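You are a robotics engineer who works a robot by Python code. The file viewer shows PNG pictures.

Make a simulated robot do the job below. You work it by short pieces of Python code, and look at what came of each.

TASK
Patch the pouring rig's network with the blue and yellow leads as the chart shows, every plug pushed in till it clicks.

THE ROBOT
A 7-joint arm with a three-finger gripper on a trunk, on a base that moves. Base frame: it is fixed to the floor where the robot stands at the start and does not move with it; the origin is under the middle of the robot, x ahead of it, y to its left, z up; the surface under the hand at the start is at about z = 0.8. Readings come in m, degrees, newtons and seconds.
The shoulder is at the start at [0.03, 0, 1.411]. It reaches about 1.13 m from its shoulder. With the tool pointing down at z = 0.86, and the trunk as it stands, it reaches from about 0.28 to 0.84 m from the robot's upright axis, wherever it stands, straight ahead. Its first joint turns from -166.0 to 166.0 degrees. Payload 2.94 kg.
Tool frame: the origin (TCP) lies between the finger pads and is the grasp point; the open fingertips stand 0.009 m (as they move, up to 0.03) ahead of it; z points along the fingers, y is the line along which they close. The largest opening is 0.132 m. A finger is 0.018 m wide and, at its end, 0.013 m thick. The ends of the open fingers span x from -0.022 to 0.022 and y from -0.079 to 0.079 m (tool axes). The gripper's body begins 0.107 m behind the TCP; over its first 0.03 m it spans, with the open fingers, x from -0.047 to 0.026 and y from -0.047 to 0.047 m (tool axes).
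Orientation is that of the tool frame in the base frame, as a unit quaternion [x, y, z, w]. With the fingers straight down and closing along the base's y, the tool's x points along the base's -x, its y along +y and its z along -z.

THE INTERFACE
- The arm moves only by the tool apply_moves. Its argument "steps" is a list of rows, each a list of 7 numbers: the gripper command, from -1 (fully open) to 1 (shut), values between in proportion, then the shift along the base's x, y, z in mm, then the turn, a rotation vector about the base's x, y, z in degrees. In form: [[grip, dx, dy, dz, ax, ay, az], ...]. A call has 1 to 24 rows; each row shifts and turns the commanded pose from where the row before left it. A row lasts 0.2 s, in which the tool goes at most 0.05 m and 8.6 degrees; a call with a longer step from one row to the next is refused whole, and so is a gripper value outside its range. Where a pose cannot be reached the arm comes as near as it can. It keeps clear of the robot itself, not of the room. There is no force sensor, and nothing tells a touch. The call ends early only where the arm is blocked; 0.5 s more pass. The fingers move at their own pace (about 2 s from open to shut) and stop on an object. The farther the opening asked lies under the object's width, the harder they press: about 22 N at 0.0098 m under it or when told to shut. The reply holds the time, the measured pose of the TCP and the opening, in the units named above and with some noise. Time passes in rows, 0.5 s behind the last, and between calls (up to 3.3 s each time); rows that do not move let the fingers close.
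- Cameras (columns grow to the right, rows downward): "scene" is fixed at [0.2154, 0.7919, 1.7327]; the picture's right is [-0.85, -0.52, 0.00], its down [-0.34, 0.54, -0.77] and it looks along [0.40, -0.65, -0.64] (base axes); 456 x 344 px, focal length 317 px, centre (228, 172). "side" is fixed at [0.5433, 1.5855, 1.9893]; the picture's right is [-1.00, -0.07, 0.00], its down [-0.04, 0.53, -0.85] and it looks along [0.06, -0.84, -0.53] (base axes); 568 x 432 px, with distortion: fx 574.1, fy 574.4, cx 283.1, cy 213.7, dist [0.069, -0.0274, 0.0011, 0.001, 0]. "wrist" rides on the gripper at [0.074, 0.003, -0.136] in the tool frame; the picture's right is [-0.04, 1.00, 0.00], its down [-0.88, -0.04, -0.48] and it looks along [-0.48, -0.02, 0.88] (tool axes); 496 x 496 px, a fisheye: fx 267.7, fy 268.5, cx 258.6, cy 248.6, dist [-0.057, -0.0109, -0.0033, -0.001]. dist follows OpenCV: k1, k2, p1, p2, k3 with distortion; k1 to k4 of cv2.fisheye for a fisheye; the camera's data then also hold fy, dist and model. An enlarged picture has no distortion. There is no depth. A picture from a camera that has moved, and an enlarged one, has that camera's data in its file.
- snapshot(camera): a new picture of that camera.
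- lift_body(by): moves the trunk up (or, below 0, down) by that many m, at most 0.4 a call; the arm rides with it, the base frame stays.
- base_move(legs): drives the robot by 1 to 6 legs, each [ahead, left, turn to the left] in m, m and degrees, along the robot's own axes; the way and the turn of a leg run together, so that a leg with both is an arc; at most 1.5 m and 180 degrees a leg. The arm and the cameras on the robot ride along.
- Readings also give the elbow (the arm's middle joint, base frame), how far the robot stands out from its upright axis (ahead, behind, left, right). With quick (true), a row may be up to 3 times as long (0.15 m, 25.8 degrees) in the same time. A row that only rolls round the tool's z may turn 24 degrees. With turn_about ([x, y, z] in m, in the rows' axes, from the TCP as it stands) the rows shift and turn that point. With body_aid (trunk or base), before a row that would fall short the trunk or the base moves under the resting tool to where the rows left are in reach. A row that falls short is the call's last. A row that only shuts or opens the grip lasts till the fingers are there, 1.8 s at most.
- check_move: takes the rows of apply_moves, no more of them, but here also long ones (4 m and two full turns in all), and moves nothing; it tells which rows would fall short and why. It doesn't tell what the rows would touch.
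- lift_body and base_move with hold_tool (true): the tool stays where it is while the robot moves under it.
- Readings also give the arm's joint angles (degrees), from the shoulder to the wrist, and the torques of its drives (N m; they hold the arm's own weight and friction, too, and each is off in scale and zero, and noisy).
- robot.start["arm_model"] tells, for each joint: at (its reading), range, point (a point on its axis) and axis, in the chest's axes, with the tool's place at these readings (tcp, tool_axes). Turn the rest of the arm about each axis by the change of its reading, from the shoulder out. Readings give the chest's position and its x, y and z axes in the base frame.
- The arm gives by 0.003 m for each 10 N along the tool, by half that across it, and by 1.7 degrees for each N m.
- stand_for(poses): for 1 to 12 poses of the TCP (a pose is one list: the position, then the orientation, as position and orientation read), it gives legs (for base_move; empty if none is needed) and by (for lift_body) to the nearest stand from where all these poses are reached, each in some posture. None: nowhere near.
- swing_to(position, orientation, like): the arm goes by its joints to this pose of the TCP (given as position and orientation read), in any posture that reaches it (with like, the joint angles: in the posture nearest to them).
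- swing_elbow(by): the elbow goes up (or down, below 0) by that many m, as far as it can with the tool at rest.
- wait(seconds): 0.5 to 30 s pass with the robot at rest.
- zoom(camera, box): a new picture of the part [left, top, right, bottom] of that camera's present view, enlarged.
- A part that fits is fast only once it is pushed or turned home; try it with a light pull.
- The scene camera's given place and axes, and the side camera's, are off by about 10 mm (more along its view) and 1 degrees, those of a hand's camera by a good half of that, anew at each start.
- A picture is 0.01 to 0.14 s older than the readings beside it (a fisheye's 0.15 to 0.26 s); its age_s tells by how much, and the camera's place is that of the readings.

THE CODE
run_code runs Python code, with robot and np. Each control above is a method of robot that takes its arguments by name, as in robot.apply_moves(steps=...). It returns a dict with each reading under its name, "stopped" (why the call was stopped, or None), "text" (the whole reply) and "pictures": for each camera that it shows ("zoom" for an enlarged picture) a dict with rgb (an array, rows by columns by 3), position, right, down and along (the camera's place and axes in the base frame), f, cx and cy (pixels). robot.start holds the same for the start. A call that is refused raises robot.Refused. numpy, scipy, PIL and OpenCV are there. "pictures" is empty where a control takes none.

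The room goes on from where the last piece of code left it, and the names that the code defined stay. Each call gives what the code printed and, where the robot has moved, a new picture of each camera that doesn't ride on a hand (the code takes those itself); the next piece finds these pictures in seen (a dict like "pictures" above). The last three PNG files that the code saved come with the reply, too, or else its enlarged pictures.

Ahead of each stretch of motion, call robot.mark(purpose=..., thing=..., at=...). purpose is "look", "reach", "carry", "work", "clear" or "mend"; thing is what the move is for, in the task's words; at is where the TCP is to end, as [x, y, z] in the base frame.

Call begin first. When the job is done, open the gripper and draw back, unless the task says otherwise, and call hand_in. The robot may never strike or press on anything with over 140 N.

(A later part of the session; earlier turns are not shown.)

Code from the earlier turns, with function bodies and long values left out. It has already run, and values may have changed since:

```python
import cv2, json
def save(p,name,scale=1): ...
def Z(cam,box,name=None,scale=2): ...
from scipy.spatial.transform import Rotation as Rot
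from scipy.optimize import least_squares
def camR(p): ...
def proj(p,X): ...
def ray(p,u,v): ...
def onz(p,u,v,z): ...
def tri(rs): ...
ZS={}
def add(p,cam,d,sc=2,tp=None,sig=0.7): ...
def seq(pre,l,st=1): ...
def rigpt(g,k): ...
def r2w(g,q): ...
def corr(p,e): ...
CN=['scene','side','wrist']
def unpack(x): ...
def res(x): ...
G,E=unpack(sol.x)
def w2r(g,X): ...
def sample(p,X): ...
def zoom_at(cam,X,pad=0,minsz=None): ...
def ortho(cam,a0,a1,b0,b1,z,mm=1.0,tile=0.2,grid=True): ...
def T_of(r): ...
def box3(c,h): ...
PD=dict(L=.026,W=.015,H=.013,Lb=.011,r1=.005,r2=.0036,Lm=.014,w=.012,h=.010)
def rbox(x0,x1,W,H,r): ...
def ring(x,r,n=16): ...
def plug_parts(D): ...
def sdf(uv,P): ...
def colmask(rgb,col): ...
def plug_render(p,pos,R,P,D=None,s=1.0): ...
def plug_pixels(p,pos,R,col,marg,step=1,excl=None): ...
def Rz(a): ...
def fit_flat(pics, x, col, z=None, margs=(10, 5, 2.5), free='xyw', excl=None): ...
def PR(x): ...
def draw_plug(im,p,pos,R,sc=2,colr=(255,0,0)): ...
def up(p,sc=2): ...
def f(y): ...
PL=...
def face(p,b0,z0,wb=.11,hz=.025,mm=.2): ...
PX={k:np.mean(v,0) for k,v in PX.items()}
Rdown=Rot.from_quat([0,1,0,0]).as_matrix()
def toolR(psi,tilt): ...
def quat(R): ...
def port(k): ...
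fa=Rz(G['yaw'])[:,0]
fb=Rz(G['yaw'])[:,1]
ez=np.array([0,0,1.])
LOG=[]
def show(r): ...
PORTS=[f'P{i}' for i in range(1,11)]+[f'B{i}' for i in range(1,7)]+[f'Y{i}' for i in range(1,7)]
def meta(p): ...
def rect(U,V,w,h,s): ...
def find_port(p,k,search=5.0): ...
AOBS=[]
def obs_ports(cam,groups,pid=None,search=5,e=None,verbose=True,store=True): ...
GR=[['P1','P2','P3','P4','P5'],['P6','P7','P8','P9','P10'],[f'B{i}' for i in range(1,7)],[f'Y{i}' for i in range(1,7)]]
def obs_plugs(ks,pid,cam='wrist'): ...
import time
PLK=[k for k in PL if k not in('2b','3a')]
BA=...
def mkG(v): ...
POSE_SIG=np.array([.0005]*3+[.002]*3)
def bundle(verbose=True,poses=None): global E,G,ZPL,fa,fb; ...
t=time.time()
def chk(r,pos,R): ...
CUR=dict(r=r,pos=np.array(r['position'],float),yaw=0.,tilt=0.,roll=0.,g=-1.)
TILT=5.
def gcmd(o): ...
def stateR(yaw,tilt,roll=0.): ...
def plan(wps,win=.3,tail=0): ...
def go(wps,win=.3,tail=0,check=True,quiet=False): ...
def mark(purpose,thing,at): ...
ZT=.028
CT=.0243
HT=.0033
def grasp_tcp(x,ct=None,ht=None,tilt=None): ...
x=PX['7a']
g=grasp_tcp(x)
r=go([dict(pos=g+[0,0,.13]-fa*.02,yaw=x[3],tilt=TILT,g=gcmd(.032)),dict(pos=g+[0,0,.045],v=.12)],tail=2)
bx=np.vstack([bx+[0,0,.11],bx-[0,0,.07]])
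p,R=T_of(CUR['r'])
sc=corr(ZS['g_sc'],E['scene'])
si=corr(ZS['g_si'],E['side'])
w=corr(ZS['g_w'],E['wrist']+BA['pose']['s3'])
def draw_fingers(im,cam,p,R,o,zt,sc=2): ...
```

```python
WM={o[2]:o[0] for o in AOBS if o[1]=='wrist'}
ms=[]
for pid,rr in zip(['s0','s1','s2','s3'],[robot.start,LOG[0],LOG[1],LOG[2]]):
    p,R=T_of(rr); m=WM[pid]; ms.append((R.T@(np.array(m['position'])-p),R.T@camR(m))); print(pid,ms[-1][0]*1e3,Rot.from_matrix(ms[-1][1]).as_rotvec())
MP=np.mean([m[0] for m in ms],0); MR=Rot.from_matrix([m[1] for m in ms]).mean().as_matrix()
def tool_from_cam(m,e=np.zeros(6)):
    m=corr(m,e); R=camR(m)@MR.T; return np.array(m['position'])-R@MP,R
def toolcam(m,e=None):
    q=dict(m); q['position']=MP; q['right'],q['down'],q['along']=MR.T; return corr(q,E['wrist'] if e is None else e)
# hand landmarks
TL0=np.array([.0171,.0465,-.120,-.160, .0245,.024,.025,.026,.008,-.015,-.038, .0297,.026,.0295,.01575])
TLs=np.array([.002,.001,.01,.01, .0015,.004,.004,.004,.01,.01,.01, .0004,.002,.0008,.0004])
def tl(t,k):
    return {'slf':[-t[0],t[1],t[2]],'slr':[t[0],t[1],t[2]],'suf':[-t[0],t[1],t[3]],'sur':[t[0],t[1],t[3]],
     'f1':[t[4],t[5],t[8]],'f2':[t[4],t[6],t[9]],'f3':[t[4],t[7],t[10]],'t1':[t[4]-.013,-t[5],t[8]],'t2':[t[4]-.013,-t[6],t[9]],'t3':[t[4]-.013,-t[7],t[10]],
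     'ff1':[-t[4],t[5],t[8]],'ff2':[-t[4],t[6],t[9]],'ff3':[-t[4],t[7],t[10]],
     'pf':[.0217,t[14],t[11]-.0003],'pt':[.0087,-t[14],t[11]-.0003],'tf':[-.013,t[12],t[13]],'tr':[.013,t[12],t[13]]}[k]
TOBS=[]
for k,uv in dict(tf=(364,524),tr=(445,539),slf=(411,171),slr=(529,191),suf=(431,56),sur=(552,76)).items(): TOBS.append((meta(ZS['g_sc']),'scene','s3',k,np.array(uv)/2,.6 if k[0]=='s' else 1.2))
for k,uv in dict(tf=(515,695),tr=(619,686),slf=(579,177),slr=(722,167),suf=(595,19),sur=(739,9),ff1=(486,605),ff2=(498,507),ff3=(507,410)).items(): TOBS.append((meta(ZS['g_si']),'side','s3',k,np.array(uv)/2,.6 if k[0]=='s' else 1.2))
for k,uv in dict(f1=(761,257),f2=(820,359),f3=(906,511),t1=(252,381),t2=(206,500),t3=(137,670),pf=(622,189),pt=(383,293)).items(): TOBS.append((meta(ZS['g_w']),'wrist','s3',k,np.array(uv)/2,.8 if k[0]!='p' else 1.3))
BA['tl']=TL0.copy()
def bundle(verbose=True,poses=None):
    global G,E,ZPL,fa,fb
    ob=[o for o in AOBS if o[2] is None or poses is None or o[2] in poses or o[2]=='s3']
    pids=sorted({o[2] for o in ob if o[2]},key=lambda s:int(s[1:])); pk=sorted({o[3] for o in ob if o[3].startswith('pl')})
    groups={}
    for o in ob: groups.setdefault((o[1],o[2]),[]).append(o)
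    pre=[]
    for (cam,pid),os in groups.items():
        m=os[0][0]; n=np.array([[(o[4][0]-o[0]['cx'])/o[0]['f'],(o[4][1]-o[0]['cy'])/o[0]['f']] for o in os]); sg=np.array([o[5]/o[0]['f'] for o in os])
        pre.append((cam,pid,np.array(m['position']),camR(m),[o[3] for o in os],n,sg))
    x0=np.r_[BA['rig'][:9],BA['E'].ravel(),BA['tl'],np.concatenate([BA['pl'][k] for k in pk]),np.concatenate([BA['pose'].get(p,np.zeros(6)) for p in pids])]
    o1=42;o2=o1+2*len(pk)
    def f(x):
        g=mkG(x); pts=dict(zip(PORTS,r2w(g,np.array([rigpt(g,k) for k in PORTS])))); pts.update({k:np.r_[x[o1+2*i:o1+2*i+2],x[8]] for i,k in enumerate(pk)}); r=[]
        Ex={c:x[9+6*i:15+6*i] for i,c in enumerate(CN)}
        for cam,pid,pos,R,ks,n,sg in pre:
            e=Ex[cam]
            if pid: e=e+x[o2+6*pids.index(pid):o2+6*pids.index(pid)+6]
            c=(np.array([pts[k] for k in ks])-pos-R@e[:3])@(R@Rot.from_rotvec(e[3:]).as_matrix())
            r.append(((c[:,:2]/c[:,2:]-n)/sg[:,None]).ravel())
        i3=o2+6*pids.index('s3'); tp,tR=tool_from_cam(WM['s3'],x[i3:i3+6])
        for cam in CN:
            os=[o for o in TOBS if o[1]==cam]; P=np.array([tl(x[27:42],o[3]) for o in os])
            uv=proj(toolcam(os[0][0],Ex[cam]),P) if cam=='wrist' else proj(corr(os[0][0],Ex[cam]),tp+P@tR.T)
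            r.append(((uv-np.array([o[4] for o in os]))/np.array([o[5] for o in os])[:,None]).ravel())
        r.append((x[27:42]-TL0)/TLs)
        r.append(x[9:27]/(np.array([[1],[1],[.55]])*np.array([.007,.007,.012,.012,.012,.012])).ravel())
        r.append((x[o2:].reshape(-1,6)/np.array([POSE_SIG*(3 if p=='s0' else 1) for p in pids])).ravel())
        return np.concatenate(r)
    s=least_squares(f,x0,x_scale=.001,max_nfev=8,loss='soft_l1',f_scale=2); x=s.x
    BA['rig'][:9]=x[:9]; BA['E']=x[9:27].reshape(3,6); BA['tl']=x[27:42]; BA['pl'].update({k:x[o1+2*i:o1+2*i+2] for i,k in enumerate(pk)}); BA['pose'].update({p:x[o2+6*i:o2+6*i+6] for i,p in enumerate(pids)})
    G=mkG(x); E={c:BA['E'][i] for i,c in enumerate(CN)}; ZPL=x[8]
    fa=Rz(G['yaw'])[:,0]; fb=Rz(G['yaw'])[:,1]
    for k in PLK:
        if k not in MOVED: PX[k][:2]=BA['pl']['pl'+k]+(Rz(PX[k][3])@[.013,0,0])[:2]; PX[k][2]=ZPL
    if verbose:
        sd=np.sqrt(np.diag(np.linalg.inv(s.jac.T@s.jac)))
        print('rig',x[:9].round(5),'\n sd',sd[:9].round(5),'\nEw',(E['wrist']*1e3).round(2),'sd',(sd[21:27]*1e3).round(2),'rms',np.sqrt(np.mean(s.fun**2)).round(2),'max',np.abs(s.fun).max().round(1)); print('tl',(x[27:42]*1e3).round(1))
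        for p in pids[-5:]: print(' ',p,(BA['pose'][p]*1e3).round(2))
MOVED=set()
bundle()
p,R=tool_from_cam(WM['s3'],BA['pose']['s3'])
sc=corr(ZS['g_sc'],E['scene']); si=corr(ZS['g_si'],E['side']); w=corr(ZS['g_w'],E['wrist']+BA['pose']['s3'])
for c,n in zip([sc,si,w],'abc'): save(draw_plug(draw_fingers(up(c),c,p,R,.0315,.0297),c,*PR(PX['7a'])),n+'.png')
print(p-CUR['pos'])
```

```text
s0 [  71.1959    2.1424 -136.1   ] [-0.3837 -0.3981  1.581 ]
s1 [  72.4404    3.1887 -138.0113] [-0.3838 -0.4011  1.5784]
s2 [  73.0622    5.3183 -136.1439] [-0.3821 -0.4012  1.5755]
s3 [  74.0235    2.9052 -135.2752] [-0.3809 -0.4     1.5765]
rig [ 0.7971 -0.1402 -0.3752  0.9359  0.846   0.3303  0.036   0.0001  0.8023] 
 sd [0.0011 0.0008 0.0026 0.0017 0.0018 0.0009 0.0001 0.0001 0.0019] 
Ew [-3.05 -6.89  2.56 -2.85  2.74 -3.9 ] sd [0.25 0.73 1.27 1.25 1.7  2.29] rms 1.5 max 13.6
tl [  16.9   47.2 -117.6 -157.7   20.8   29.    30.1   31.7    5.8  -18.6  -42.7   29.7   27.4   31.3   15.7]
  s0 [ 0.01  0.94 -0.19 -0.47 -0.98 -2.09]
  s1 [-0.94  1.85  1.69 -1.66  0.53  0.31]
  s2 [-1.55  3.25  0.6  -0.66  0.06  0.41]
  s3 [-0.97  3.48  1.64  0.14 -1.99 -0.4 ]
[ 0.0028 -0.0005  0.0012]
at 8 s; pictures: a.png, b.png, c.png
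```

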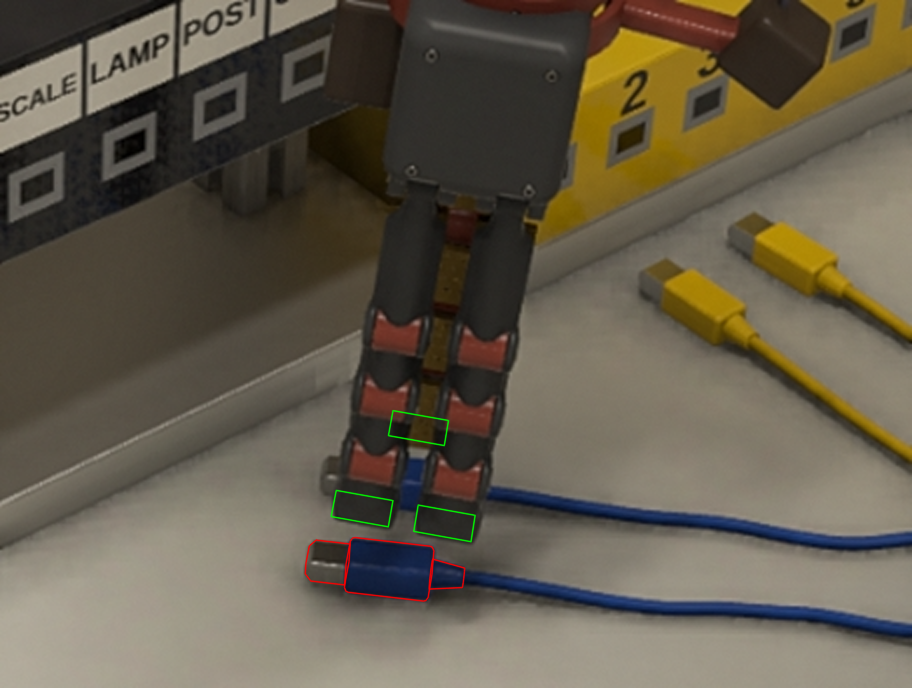

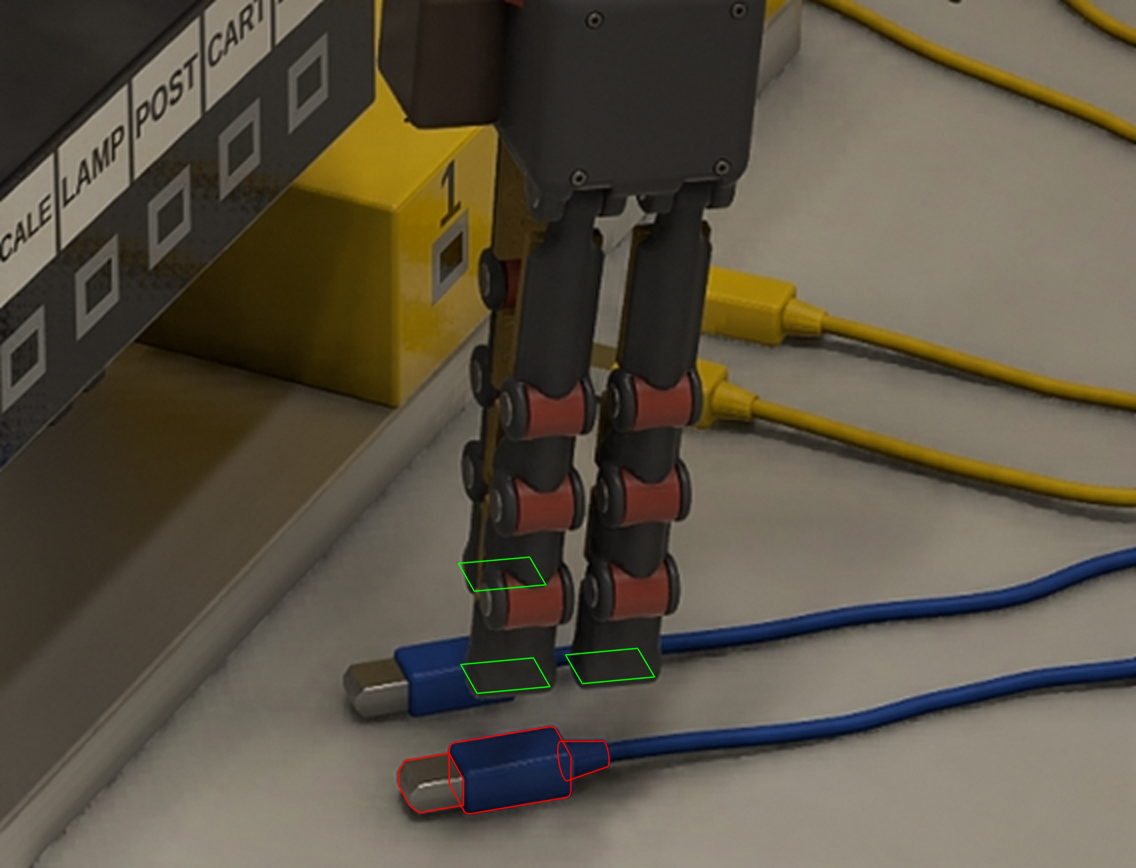

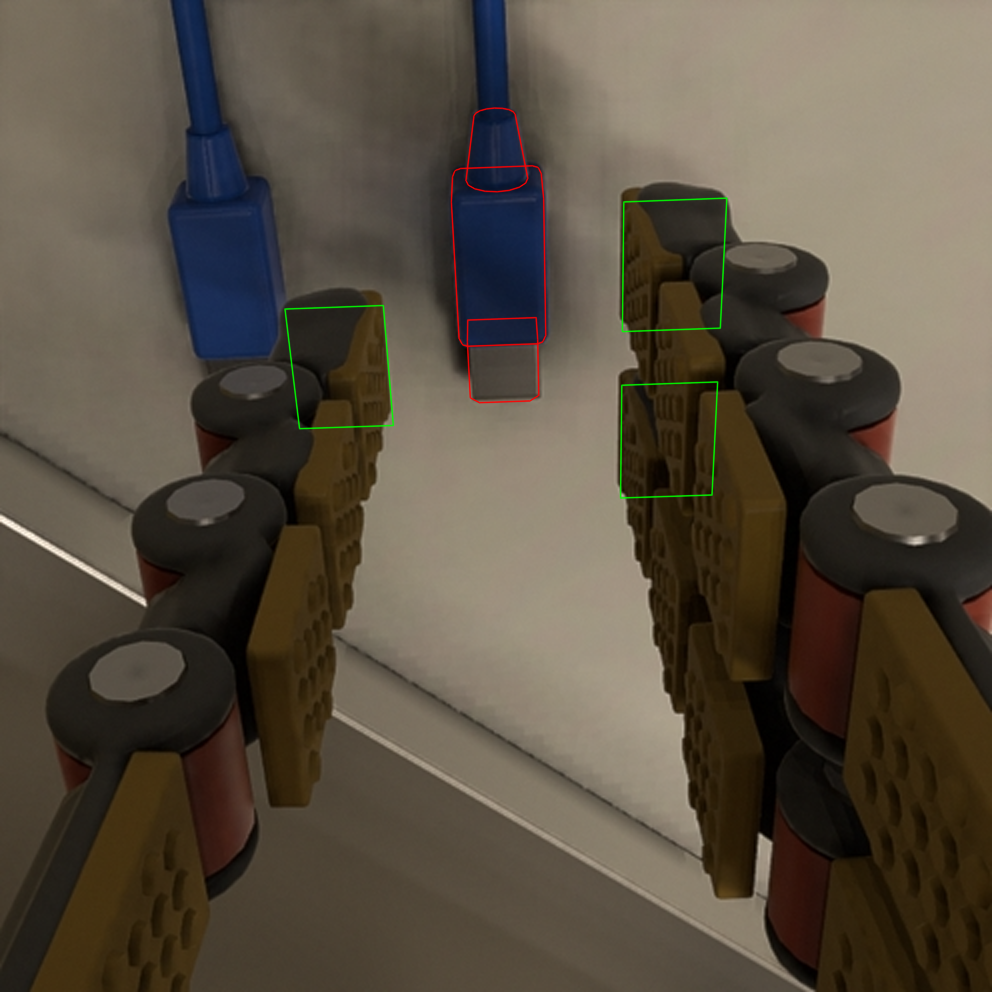

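```python
MP=np.array([.074,.003,-.136])
TL0=np.array([.0171,.0465,-.120,-.160, .0245,.026,.027,.028,.008,-.015,-.038, .0297,.026,.0295,.01575,.013])
TLs=np.array([.002,.001,.01,.01, .0015,.004,.004,.004,.01,.01,.01, .0004,.002,.0008,.0004,.005])
def tl(t,k):
    return {'slf':[-t[0],t[1],t[2]],'slr':[t[0],t[1],t[2]],'suf':[-t[0],t[1],t[3]],'sur':[t[0],t[1],t[3]],
     'f1':[t[4],t[5],t[8]],'f2':[t[4],t[6],t[9]],'f3':[t[4],t[7],t[10]],'t1':[t[4]-t[15],-t[5],t[8]],'t2':[t[4]-t[15],-t[6],t[9]],'t3':[t[4]-t[15],-t[7],t[10]],
     'ff1':[-t[4],t[5],t[8]],'ff2':[-t[4],t[6],t[9]],'ff3':[-t[4],t[7],t[10]],
     'pf':[.0217,t[14],t[11]-.0003],'pt':[.0217-t[15],-t[14],t[11]-.0003],'tf':[-.013,t[12],t[13]],'tr':[.013,t[12],t[13]]}[k]
# wrist-only look at the landmarks: where do the rays meet the planes y=+-15.75 and x=const
wc=toolcam(ZS['g_w'],np.zeros(6))
for o in TOBS:
    if o[1]=='wrist':
        oo,d=ray(wc,*o[4]); print(o[3],d/d[2])
def f(x):
    e=x[:6]; t=x[6:]; os=[o for o in TOBS if o[1]=='wrist']
    uv=proj(toolcam(os[0][0],e),np.array([tl(t,o[3]) for o in os]))
    return np.r_[((uv-np.array([o[4] for o in os]))/np.array([o[5] for o in os])[:,None]).ravel(),(t-TL0)/TLs,e/np.array([.004,.004,.006,.005,.005,.005])]
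s=least_squares(f,np.r_[np.zeros(6),TL0],x_scale=.001); print((s.x*1e3).round(1)); print(s.fun.round(1))
```

```text
f1 [-0.3948  0.2029  1.    ]
f2 [-0.488   0.2572  1.    ]
f3 [-0.6417  0.3452  1.    ]
t1 [-0.4878 -0.2203  1.    ]
t2 [-0.6033 -0.2762  1.    ]
t3 [-0.7898 -0.3696  1.    ]
pf [-0.3332  0.091   1.    ]
pt [-0.4127 -0.1033  1.    ]
[  -2.2   -3.5    2.8   -1.     1.2   -0.7   17.1   46.5 -120.  -160.    23.    28.3   28.8   29.5    1.6  -23.9  -49.5   29.7   26.    29.5   15.7   12.4]
[ 0.5  0.1 -0.2  0.3 -0.2 -0.6  0.6 -0.1 -0.2 -0.2 -0.1  0.6 -0.2  0.7 -0.4 -0.5  0.   0.   0.  -0.  -1.   0.6  0.5  0.4 -0.6 -0.9 -1.2  0.   0.   0.  -0.1
 -0.1 -0.5 -0.9  0.5 -0.2  0.2 -0.1]
at 8 s; pictures: none, as the robot has not moved
```

```python
BA['tl']=TL0.copy(); NT=len(TL0)
def bundle(verbose=True,poses=None,dbg=False):
    global G,E,ZPL,fa,fb
    ob=[o for o in AOBS if o[2] is None or poses is None or o[2] in poses or o[2]=='s3']
    pids=sorted({o[2] for o in ob if o[2]},key=lambda s:int(s[1:])); pk=sorted({o[3] for o in ob if o[3].startswith('pl')})
    groups={}
    for o in ob: groups.setdefault((o[1],o[2]),[]).append(o)
    pre=[]
    for (cam,pid),os in groups.items():
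        m=os[0][0]; n=np.array([[(o[4][0]-o[0]['cx'])/o[0]['f'],(o[4][1]-o[0]['cy'])/o[0]['f']] for o in os]); sg=np.array([o[5]/o[0]['f'] for o in os])
        pre.append((cam,pid,np.array(m['position']),camR(m),[o[3] for o in os],n,sg))
    x0=np.r_[BA['rig'][:9],BA['E'].ravel(),BA['tl'],np.concatenate([BA['pl'][k] for k in pk]),np.concatenate([BA['pose'].get(p,np.zeros(6)) for p in pids])]
    o1=27+NT;o2=o1+2*len(pk)
    def f(x,dbg=False):
        g=mkG(x); pts=dict(zip(PORTS,r2w(g,np.array([rigpt(g,k) for k in PORTS])))); pts.update({k:np.r_[x[o1+2*i:o1+2*i+2],x[8]] for i,k in enumerate(pk)}); r=[]
        Ex={c:x[9+6*i:15+6*i] for i,c in enumerate(CN)}
        for cam,pid,pos,R,ks,n,sg in pre:
            e=Ex[cam]
            if pid: e=e+x[o2+6*pids.index(pid):o2+6*pids.index(pid)+6]
            c=(np.array([pts[k] for k in ks])-pos-R@e[:3])@(R@Rot.from_rotvec(e[3:]).as_matrix())
            r.append(((c[:,:2]/c[:,2:]-n)/sg[:,None]).ravel())
            if dbg: print(cam,pid,len(ks),'rms',np.sqrt(np.mean(r[-1]**2)).round(2))
        i3=o2+6*pids.index('s3'); tp,tR=tool_from_cam(WM['s3'],x[i3:i3+6])
        for cam in CN:
            os=[o for o in TOBS if o[1]==cam]; P=np.array([tl(x[27:o1],o[3]) for o in os])
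            uv=proj(toolcam(os[0][0],Ex[cam]),P) if cam=='wrist' else proj(corr(os[0][0],Ex[cam]),tp+P@tR.T)
            r.append(((uv-np.array([o[4] for o in os]))/np.array([o[5] for o in os])[:,None]).ravel())
            if dbg: print(cam,[(o[3],tuple(v.tolist())) for o,v in zip(os,r[-1].reshape(-1,2).round(1))])
        r.append((x[27:o1]-TL0)/TLs)
        r.append(x[9:27]/(np.array([[1],[1],[.55]])*np.array([.007,.007,.012,.012,.012,.012])).ravel())
        r.append((x[o2:].reshape(-1,6)/np.array([POSE_SIG*(3 if p=='s0' else 1) for p in pids])).ravel())
        return np.concatenate(r)
    s=least_squares(f,x0,x_scale=.001,max_nfev=20,loss='soft_l1',f_scale=2); x=s.x
    if dbg: f(x,True)
    BA['rig'][:9]=x[:9]; BA['E']=x[9:27].reshape(3,6); BA['tl']=x[27:o1]; BA['pl'].update({k:x[o1+2*i:o1+2*i+2] for i,k in enumerate(pk)}); BA['pose'].update({p:x[o2+6*i:o2+6*i+6] for i,p in enumerate(pids)})
    G=mkG(x); E={c:BA['E'][i] for i,c in enumerate(CN)}; ZPL=x[8]
    fa=Rz(G['yaw'])[:,0]; fb=Rz(G['yaw'])[:,1]
    for k in PLK:
        if k not in MOVED: PX[k][:2]=BA['pl']['pl'+k]+(Rz(PX[k][3])@[.013,0,0])[:2]; PX[k][2]=ZPL
    if verbose:
        sd=np.sqrt(np.diag(np.linalg.inv(s.jac.T@s.jac)))
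        print('rig',x[:9].round(5),'\n sd',sd[:9].round(5),'\nEw',(E['wrist']*1e3).round(2),'sd',(sd[21:27]*1e3).round(2),'rms',np.sqrt(np.mean(s.fun**2)).round(2),'max',np.abs(s.fun).max().round(1)); print('tl',(x[27:o1]*1e3).round(1))
        for p in pids[-5:]: print(' ',p,(BA['pose'][p]*1e3).round(2))
bundle(dbg=True)
for pid,rr in zip(['s0','s1','s2','s3'],[robot.start,LOG[0],LOG[1],LOG[2]]):
    p,R=tool_from_cam(WM[pid]); print(pid,p,np.array(rr['position']),Rot.from_matrix(R).as_quat())
```

```text
scene None 40 rms 0.32
side None 40 rms 0.44
wrist s1 35 rms 0.44
wrist s0 32 rms 0.39
wrist s2 33 rms 0.36
wrist s3 8 rms 0.32
scene [('tf', (-0.7, 0.3)), ('tr', (-0.1, 0.1)), ('slf', (0.5, -0.1)), ('slr', (0.3, 0.2)), ('suf', (0.8, -0.5)), ('sur', (0.3, -0.1))]
side [('tf', (-0.4, -0.1)), ('tr', (-0.1, -0.4)), ('slf', (-0.0, 0.4)), ('slr', (0.0, -0.4)), ('suf', (-0.2, 0.3)), ('sur', (0.1, 0.2)), ('ff1', (0.2, -0.9)), ('ff2', (-0.7, 0.5)), ('ff3', (-0.2, 1.0))]
wrist [('f1', (0.5, -0.1)), ('f2', (-0.2, 0.5)), ('f3', (-0.1, -0.3)), ('t1', (0.5, -0.5)), ('t2', (-0.2, -0.2)), ('t3', (0.1, 0.7)), ('pf', (-0.4, 0.7)), ('pt', (-0.3, -0.3))]
rig [ 0.7956 -0.1389 -0.3775  0.9383  0.8483  0.3304  0.036  -0.      0.8049] 
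 sd [0.0005 0.0007 0.0025 0.0008 0.0009 0.0005 0.0001 0.0001 0.0009] 
Ew [-2.32 -3.44  0.91 -2.61  2.2  -1.65] sd [0.22 0.37 0.7  1.14 1.65 2.38] rms 0.44 max 1.6
tl [  17.    46.8 -120.1 -160.2   22.7   28.8   29.3   30.     2.3  -23.7  -49.8   29.7   27.1   29.6   15.8   12.7]
  s0 [ 1.   -1.77 -1.69  1.19 -0.72 -2.1 ]
  s1 [-0.2  -0.72  0.4  -0.13  0.83  0.35]
  s2 [-0.61  0.35 -0.78  0.67  0.23  0.4 ]
  s3 [ 0.4   0.58  0.64  0.69 -1.58 -0.16]
s0 [ 0.4515 -0.2168  1.307 ] [ 0.4488 -0.2161  1.307 ] [ 0.0002  1.      0.0013 -0.0004]
s1 [ 0.5633 -0.082   1.3083] [ 0.5616 -0.0822  1.3062] [-0.0017  1.      0.0001 -0.0013]
s2 [ 0.5625 -0.0815  1.1679] [ 0.5615 -0.0838  1.1677] [-0.002   1.      0.0002 -0.0008]
s3 [ 0.6716 -0.1979  0.8735] [ 0.6716 -0.1977  0.8743] [-0.1876  0.9813  0.0092  0.0416]
at 8 s; pictures: none, as the robot has not moved
```

```python
POSE_SIG=np.array([.0008]*3+[.002]*3); bundle(False)
ZT=.0297; HT=.0028; CT=.0243
tp,tR=tool_from_cam(WM['s3'],BA['pose']['s3']); w=corr(ZS['g_w'],E['wrist']+BA['pose']['s3'])
x,e=fit_flat([w],PX['7a'],'b',margs=(3,1.5),free='xyzw'); print('mono',(x-PX['7a'])[:3]*1e3,np.degrees(x[3]-PX['7a'][3]),e)
x,e=fit_flat([w],PX['7a'],'b',margs=(3,1.5)); print('flat',(x-PX['7a'])[:3]*1e3,np.degrees(x[3]-PX['7a'][3]),e)
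g=grasp_tcp(x); off=tp-CUR['pos']; dw=Rot.from_matrix(tR@stateR(CUR['yaw'],CUR['tilt']).T).as_rotvec(); print('off',off*1e3,np.degrees(dw),'g',g)
mark('reach','blue lead',g)
gc=g-off
rows,Q=plan([dict(pos=gc+[0,0,.012],yaw=x[3]-dw[2],v=.09),dict(pos=gc,v=.05)])
def run(rows,Q):
    r=robot.apply_moves(steps=rows); LOG.append(r); e=Q[-1]; CUR.update(r=r,pos=e[:3].copy(),yaw=e[3],tilt=e[4],roll=e[5],g=rows[-1][0])
    p,R=T_of(r); dp=Rz(G['yaw']).T@(p-CUR['pos'])*1e3
    print(f"[{len(rows)} rows] t={r['clock']} rig={w2r(G,p).round(4)} meas-cmd={dp.round(1)} open={r['opening']} tq={r['joint torques']} stop={r['stopped']}"); return r
r=run(rows+[[1.,0,0,0,0,0,0]],Q)
p,R=T_of(r); bx=box3(p,.035); bx=np.vstack([bx+[0,0,.13],bx-[0,0,.04]])
ZS['h_sc']=zoom_at('scene',bx); ZS['h_si']=zoom_at('side',bx); save(ZS['h_sc'],'b.png',2); save(ZS['h_si'],'c.png',2)
ZS['h_w']=Z('wrist',[205,190,315,300],'a.png')
```

```text
mono [-0.0308  0.2244 -0.1326] 0.6034359415266116 0.10260119763743492
flat [-0.0951  0.1997  0.    ] 0.6055303353128781 0.10262561717024973
off [0.618  0.8296 0.9931] [0.0071 0.1754 0.0727] g [ 0.6672 -0.1995  0.831 ]
[6 rows] t=10.1 rig=[-0.0972 -0.1029  0.8318] meas-cmd=[0.2 1.9 1.8] open=0.015 tq=[-0.87, -29.81, -29.88, -8.96, 0.11, 0.29, -0.01] stop=None
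at 10 s; pictures: scene, side, b.png, c.png, a.png
```

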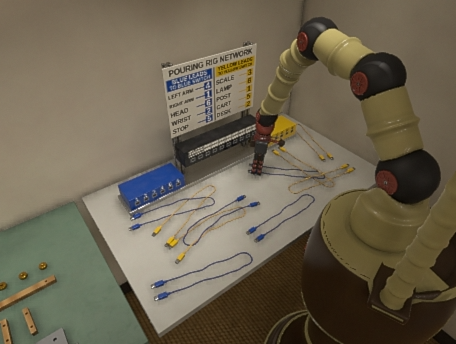

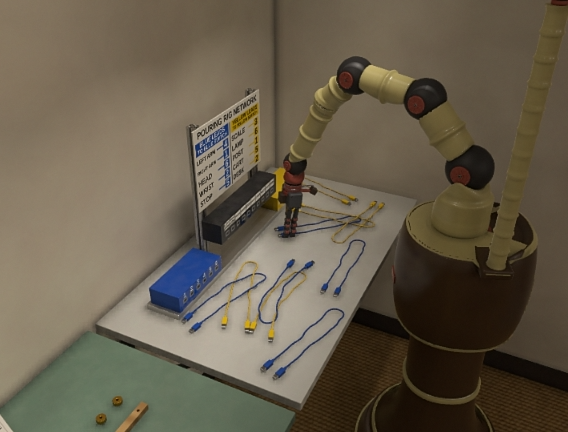

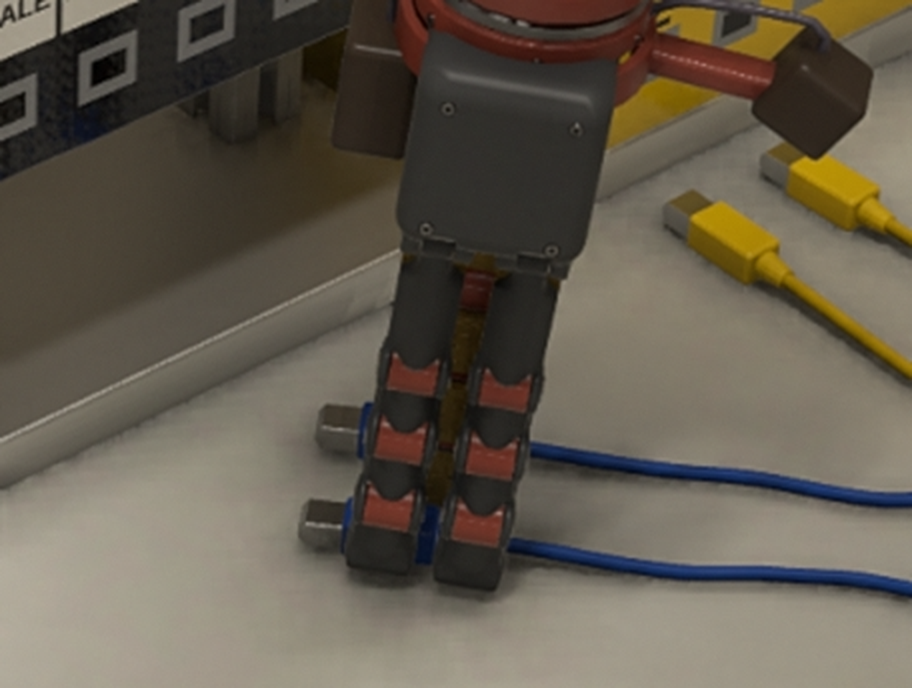

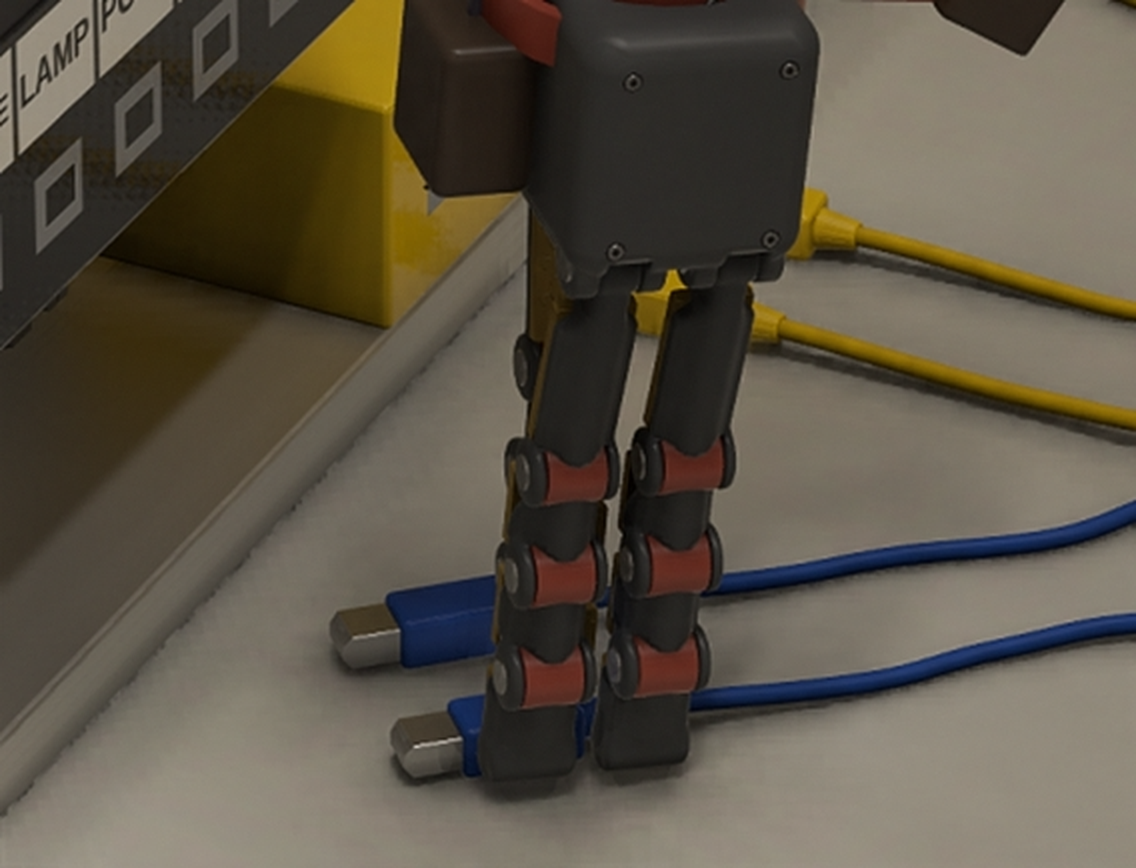

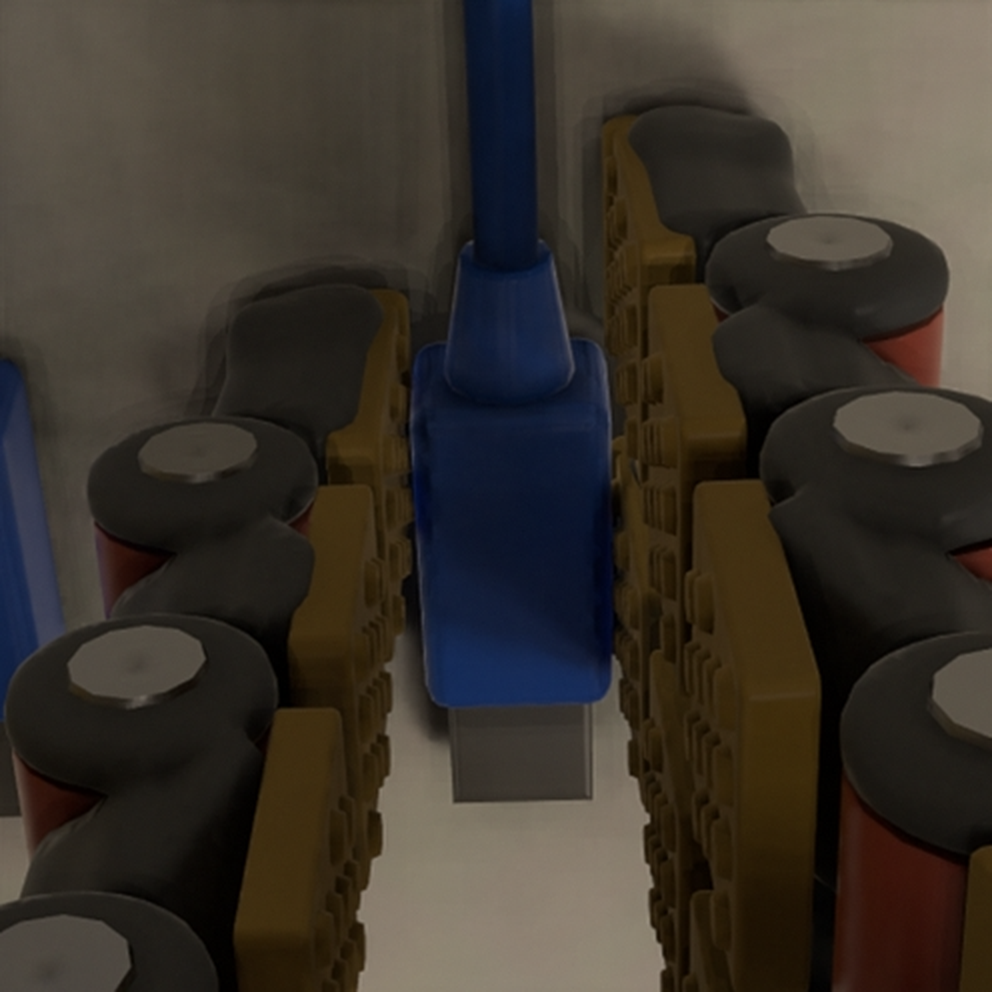

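```python
RHT=Rot.from_euler('y',-np.radians(TILT)).as_matrix()@Rdown   # tool axes in hand frame
def handcam(pz):
    q=toolcam(pz); q=dict(q); q['position']=RHT@q['position']; q['right'],q['down'],q['along']=(RHT@camR(q)).T; return q
XH0=np.array([.0269,0,-.026,0,0,0])
hc=handcam(ZS['h_w'])
for free in ['xyw','xyzw','xyzwp','xyzwpr']:
    x,e=fit_flat([hc],XH0,'b',margs=(2,1),free=free); print(free,(x[:3]*1e3).round(2),np.degrees(x[3:]).round(2),round(e,3))
x,e=fit_flat([hc],XH0,'b',margs=(2,1),free='xyzw'); save(draw_plug(up(hc),hc,*PR(x)),'a.png'); save((colmask(hc['rgb'],'b')*255).astype(np.uint8),'b.png',2)
p,R=tool_from_cam(ZS['h_w']); print(p,CUR['r']['position'],CUR['pos'],np.degrees(Rot.from_matrix(R@stateR(CUR['yaw'],CUR['tilt']).T).as_rotvec()))
sc=corr(ZS['h_sc'],E['scene']); si=corr(ZS['h_si'],E['side'])
for k,a,b in [('slf',(426,229),(616,251)),('slr',(552,250),(771,239)),('suf',(447,109),(632,82)),('sur',(576,129),(790,70))]:
    X,e=tri([ray(sc,a[0]/2,a[1]/2),ray(si,b[0]/2,b[1]/2)]); print(k,X-R@np.array(tl(BA['tl'],k)))
```

```text
xyw [ 26.57  -0.13 -26.  ] [-0.04  0.    0.  ] 0.194
xyzw [ 25.78  -0.11 -24.9 ] [0.01 0.   0.  ] 0.18
xyzwp [ 24.69  -0.09 -24.14] [0.03 4.15 0.  ] 0.157
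xyzwpr [ 24.74  -0.15 -24.19] [-0.07  4.07 -0.58] 0.156
[ 0.6674 -0.1974  0.8325] [0.6675, -0.1986, 0.8318] [ 0.6666 -0.2003  0.83  ] [-0.2715  0.1023  0.076 ]
slf [ 0.6669 -0.1978  0.8318]
slr [ 0.6669 -0.1981  0.8315]
suf [ 0.6672 -0.1979  0.8316]
sur [ 0.667  -0.1978  0.8318]
at 10 s; pictures: a.png, b.png
```

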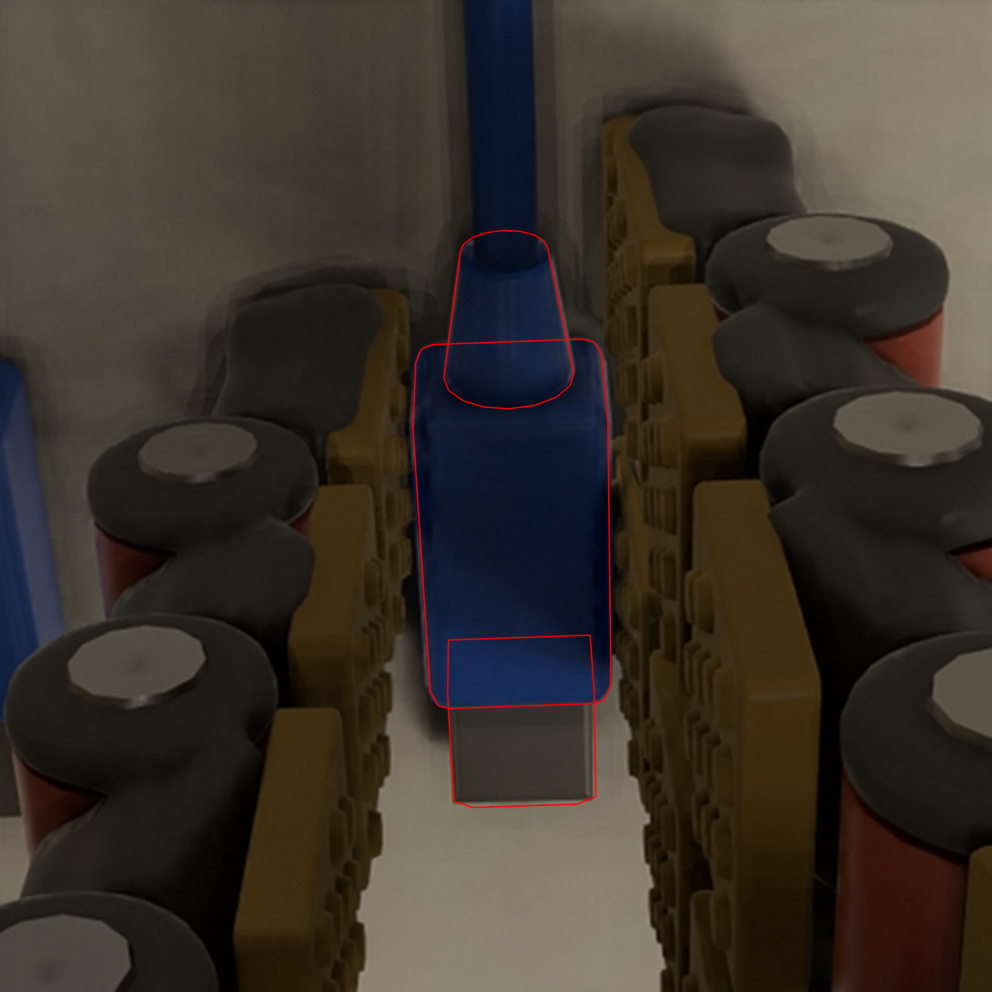

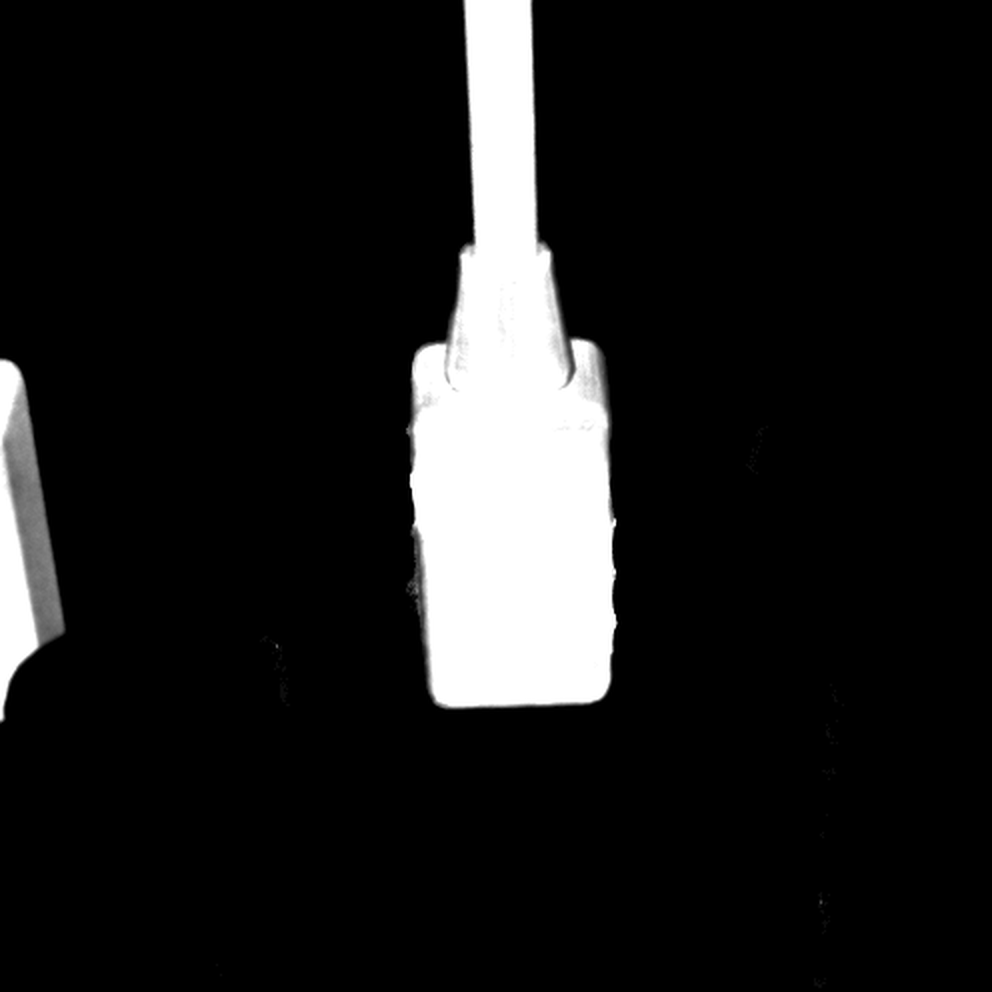

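```python
tp=np.array([.6670,-.1979,.8317]); RH=R@RHT.T
x,e=fit_flat([hc],np.array([.0269,0,-.0268,0,0,0]),'b',margs=(2,1),free='xyw'); print(x)
xw=np.r_[tp+RH@x[:3],CUR['yaw']+x[3],0,0]; print((xw-PX['7a'])[:3]*1e3,np.degrees(xw[3]-PX['7a'][3]))
def crop(im,c,X,h=90,sc=2,z=4):
    u,v=(proj(c,X)[0]*sc).astype(int); pad=cv2.copyMakeBorder(im,h,h,h,h,cv2.BORDER_CONSTANT); return cv2.resize(pad[v:v+2*h,u:u+2*h],None,fx=z,fy=z,interpolation=cv2.INTER_CUBIC)
o=[]
for c in (sc,si):
    im=draw_plug(up(c,6),c,*PR(xw),sc=6); o.append(crop(im,c,xw[:3],h=280,sc=6,z=1))
save(np.hstack(o),'a.png')
```

```text
[ 0.0272 -0.0001 -0.0268 -0.0012  0.      0.    ]
[-0.0458  1.6438 -0.1866] 0.46315068349301436
at 10 s; pictures: a.png
```

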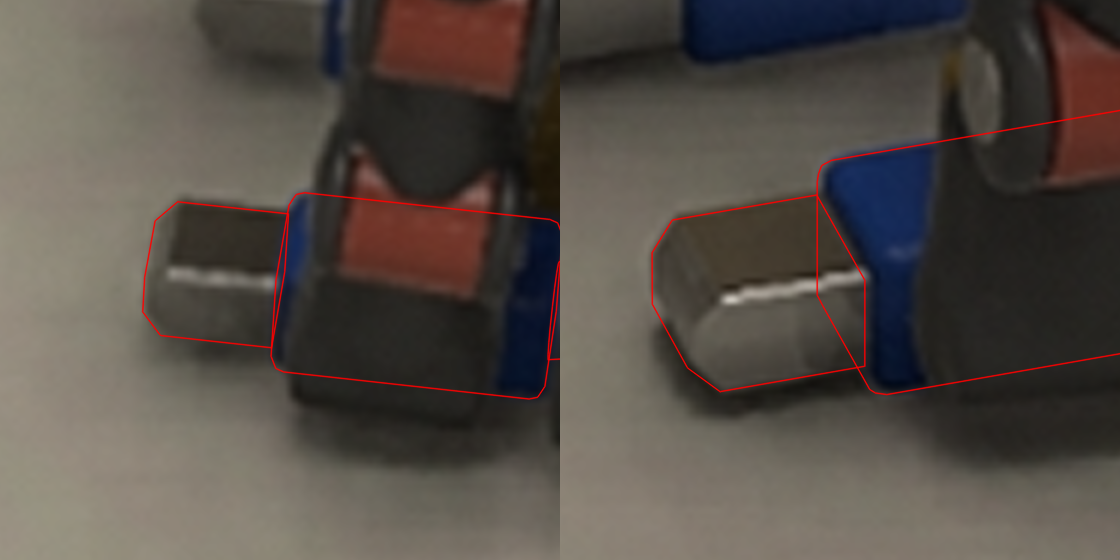

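```python
PD0=dict(PD)
P,M,ppm=plug_pixels(hc,*PR(x),'b',1.2); dn=['L','W','Lb','r1','r2']
def f(y):
    D=dict(PD); D.update({k:PD[k]+y[i]*1e-3 for i,k in enumerate(dn)}); xx=x.copy(); xx[[0,1,3]]+=y[5:]*[1e-3,1e-3,.05]
    return plug_render(hc,*PR(xx),P,D,s=.7)[0]-M
s=least_squares(f,np.zeros(8),loss='soft_l1',f_scale=.3); PD.update({k:PD[k]+s.x[i]*1e-3 for i,k in enumerate(dn)}); print(s.x.round(2),{k:round(v*1e3,2) for k,v in PD.items()})
for free in ['xyw','xyzw','xyzwp']:
    xx,e=fit_flat([hc],x,'b',margs=(1.2,),free=free); print(free,(xx[:3]*1e3).round(2),np.degrees(xx[3:]).round(2),round(e,3))
XH,e=fit_flat([hc],x,'b',margs=(1.2,),free='xyw')
OFF=np.array([.0005,.0016,.0013])
def ins_tcp(k,gap,xh=None):
    """TCP for nose tip 'gap' before the face of port k"""
    xh=XH if xh is None else xh; yaw=G['yaw']-xh[3]
    return port(k)-fa*(PD['Lm']+gap)-Rz(yaw)@xh[:3],yaw
MOVED.add('7a')
t,yaw=ins_tcp('B5',.007); mark('carry','blue lead to blue switch port 5',t); t=t-OFF
p0=CUR['pos']; q0=w2r(G,p0)
r=go([dict(pos=p0+[0,0,.03],v=.12),dict(pos=r2w(G,[-.125,q0[1]+.06,.885]),yaw=CUR['yaw']-.25,v=.17),dict(pos=r2w(G,[-.11,.22,.885]),yaw=yaw,v=.17),dict(pos=t-fa*.025,v=.13),dict(pos=t,v=.07)],tail=1)
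save(ortho('scene',-.5,.1,-.6,.6,0.805),'b.png'); Z('wrist',[150,150,370,370],'a.png')
```

```text
[ 0.32  0.38 -0.26 -0.22  0.03  0.04  0.04  0.03] {'L': np.float64(27.36), 'W': np.float64(14.68), 'H': np.float64(12.69), 'Lb': np.float64(10.19), 'r1': np.float64(4.64), 'r2': np.float64(3.19), 'Lm': 13.0, 'w': 11.7, 'h': 7.5}
xyw [ 27.2  -0.1 -26.8] [0.02 0.   0.  ] 0.14
xyzw [ 27.19  -0.1  -26.79] [0.02 0.   0.  ] 0.14
xyzwp [ 27.14  -0.1  -26.75] [0.02 0.19 0.  ] 0.139
[19 rows] t=14.6 rig=[-0.0491  0.2745  0.8754] meas-cmd(a,b,z)=[-2.  -0.2  1.5] rot=[-0.08 -0.15  0.23] open=0.015 j=[-0.7, 49.0, 23.1, 70.1, -3.4, 32.8, 25.0] tq=[-0.63, -33.05, -32.48, -11.87, -0.03, -0.09, 0.04]
at 15 s; pictures: scene, side, b.png, a.png
```

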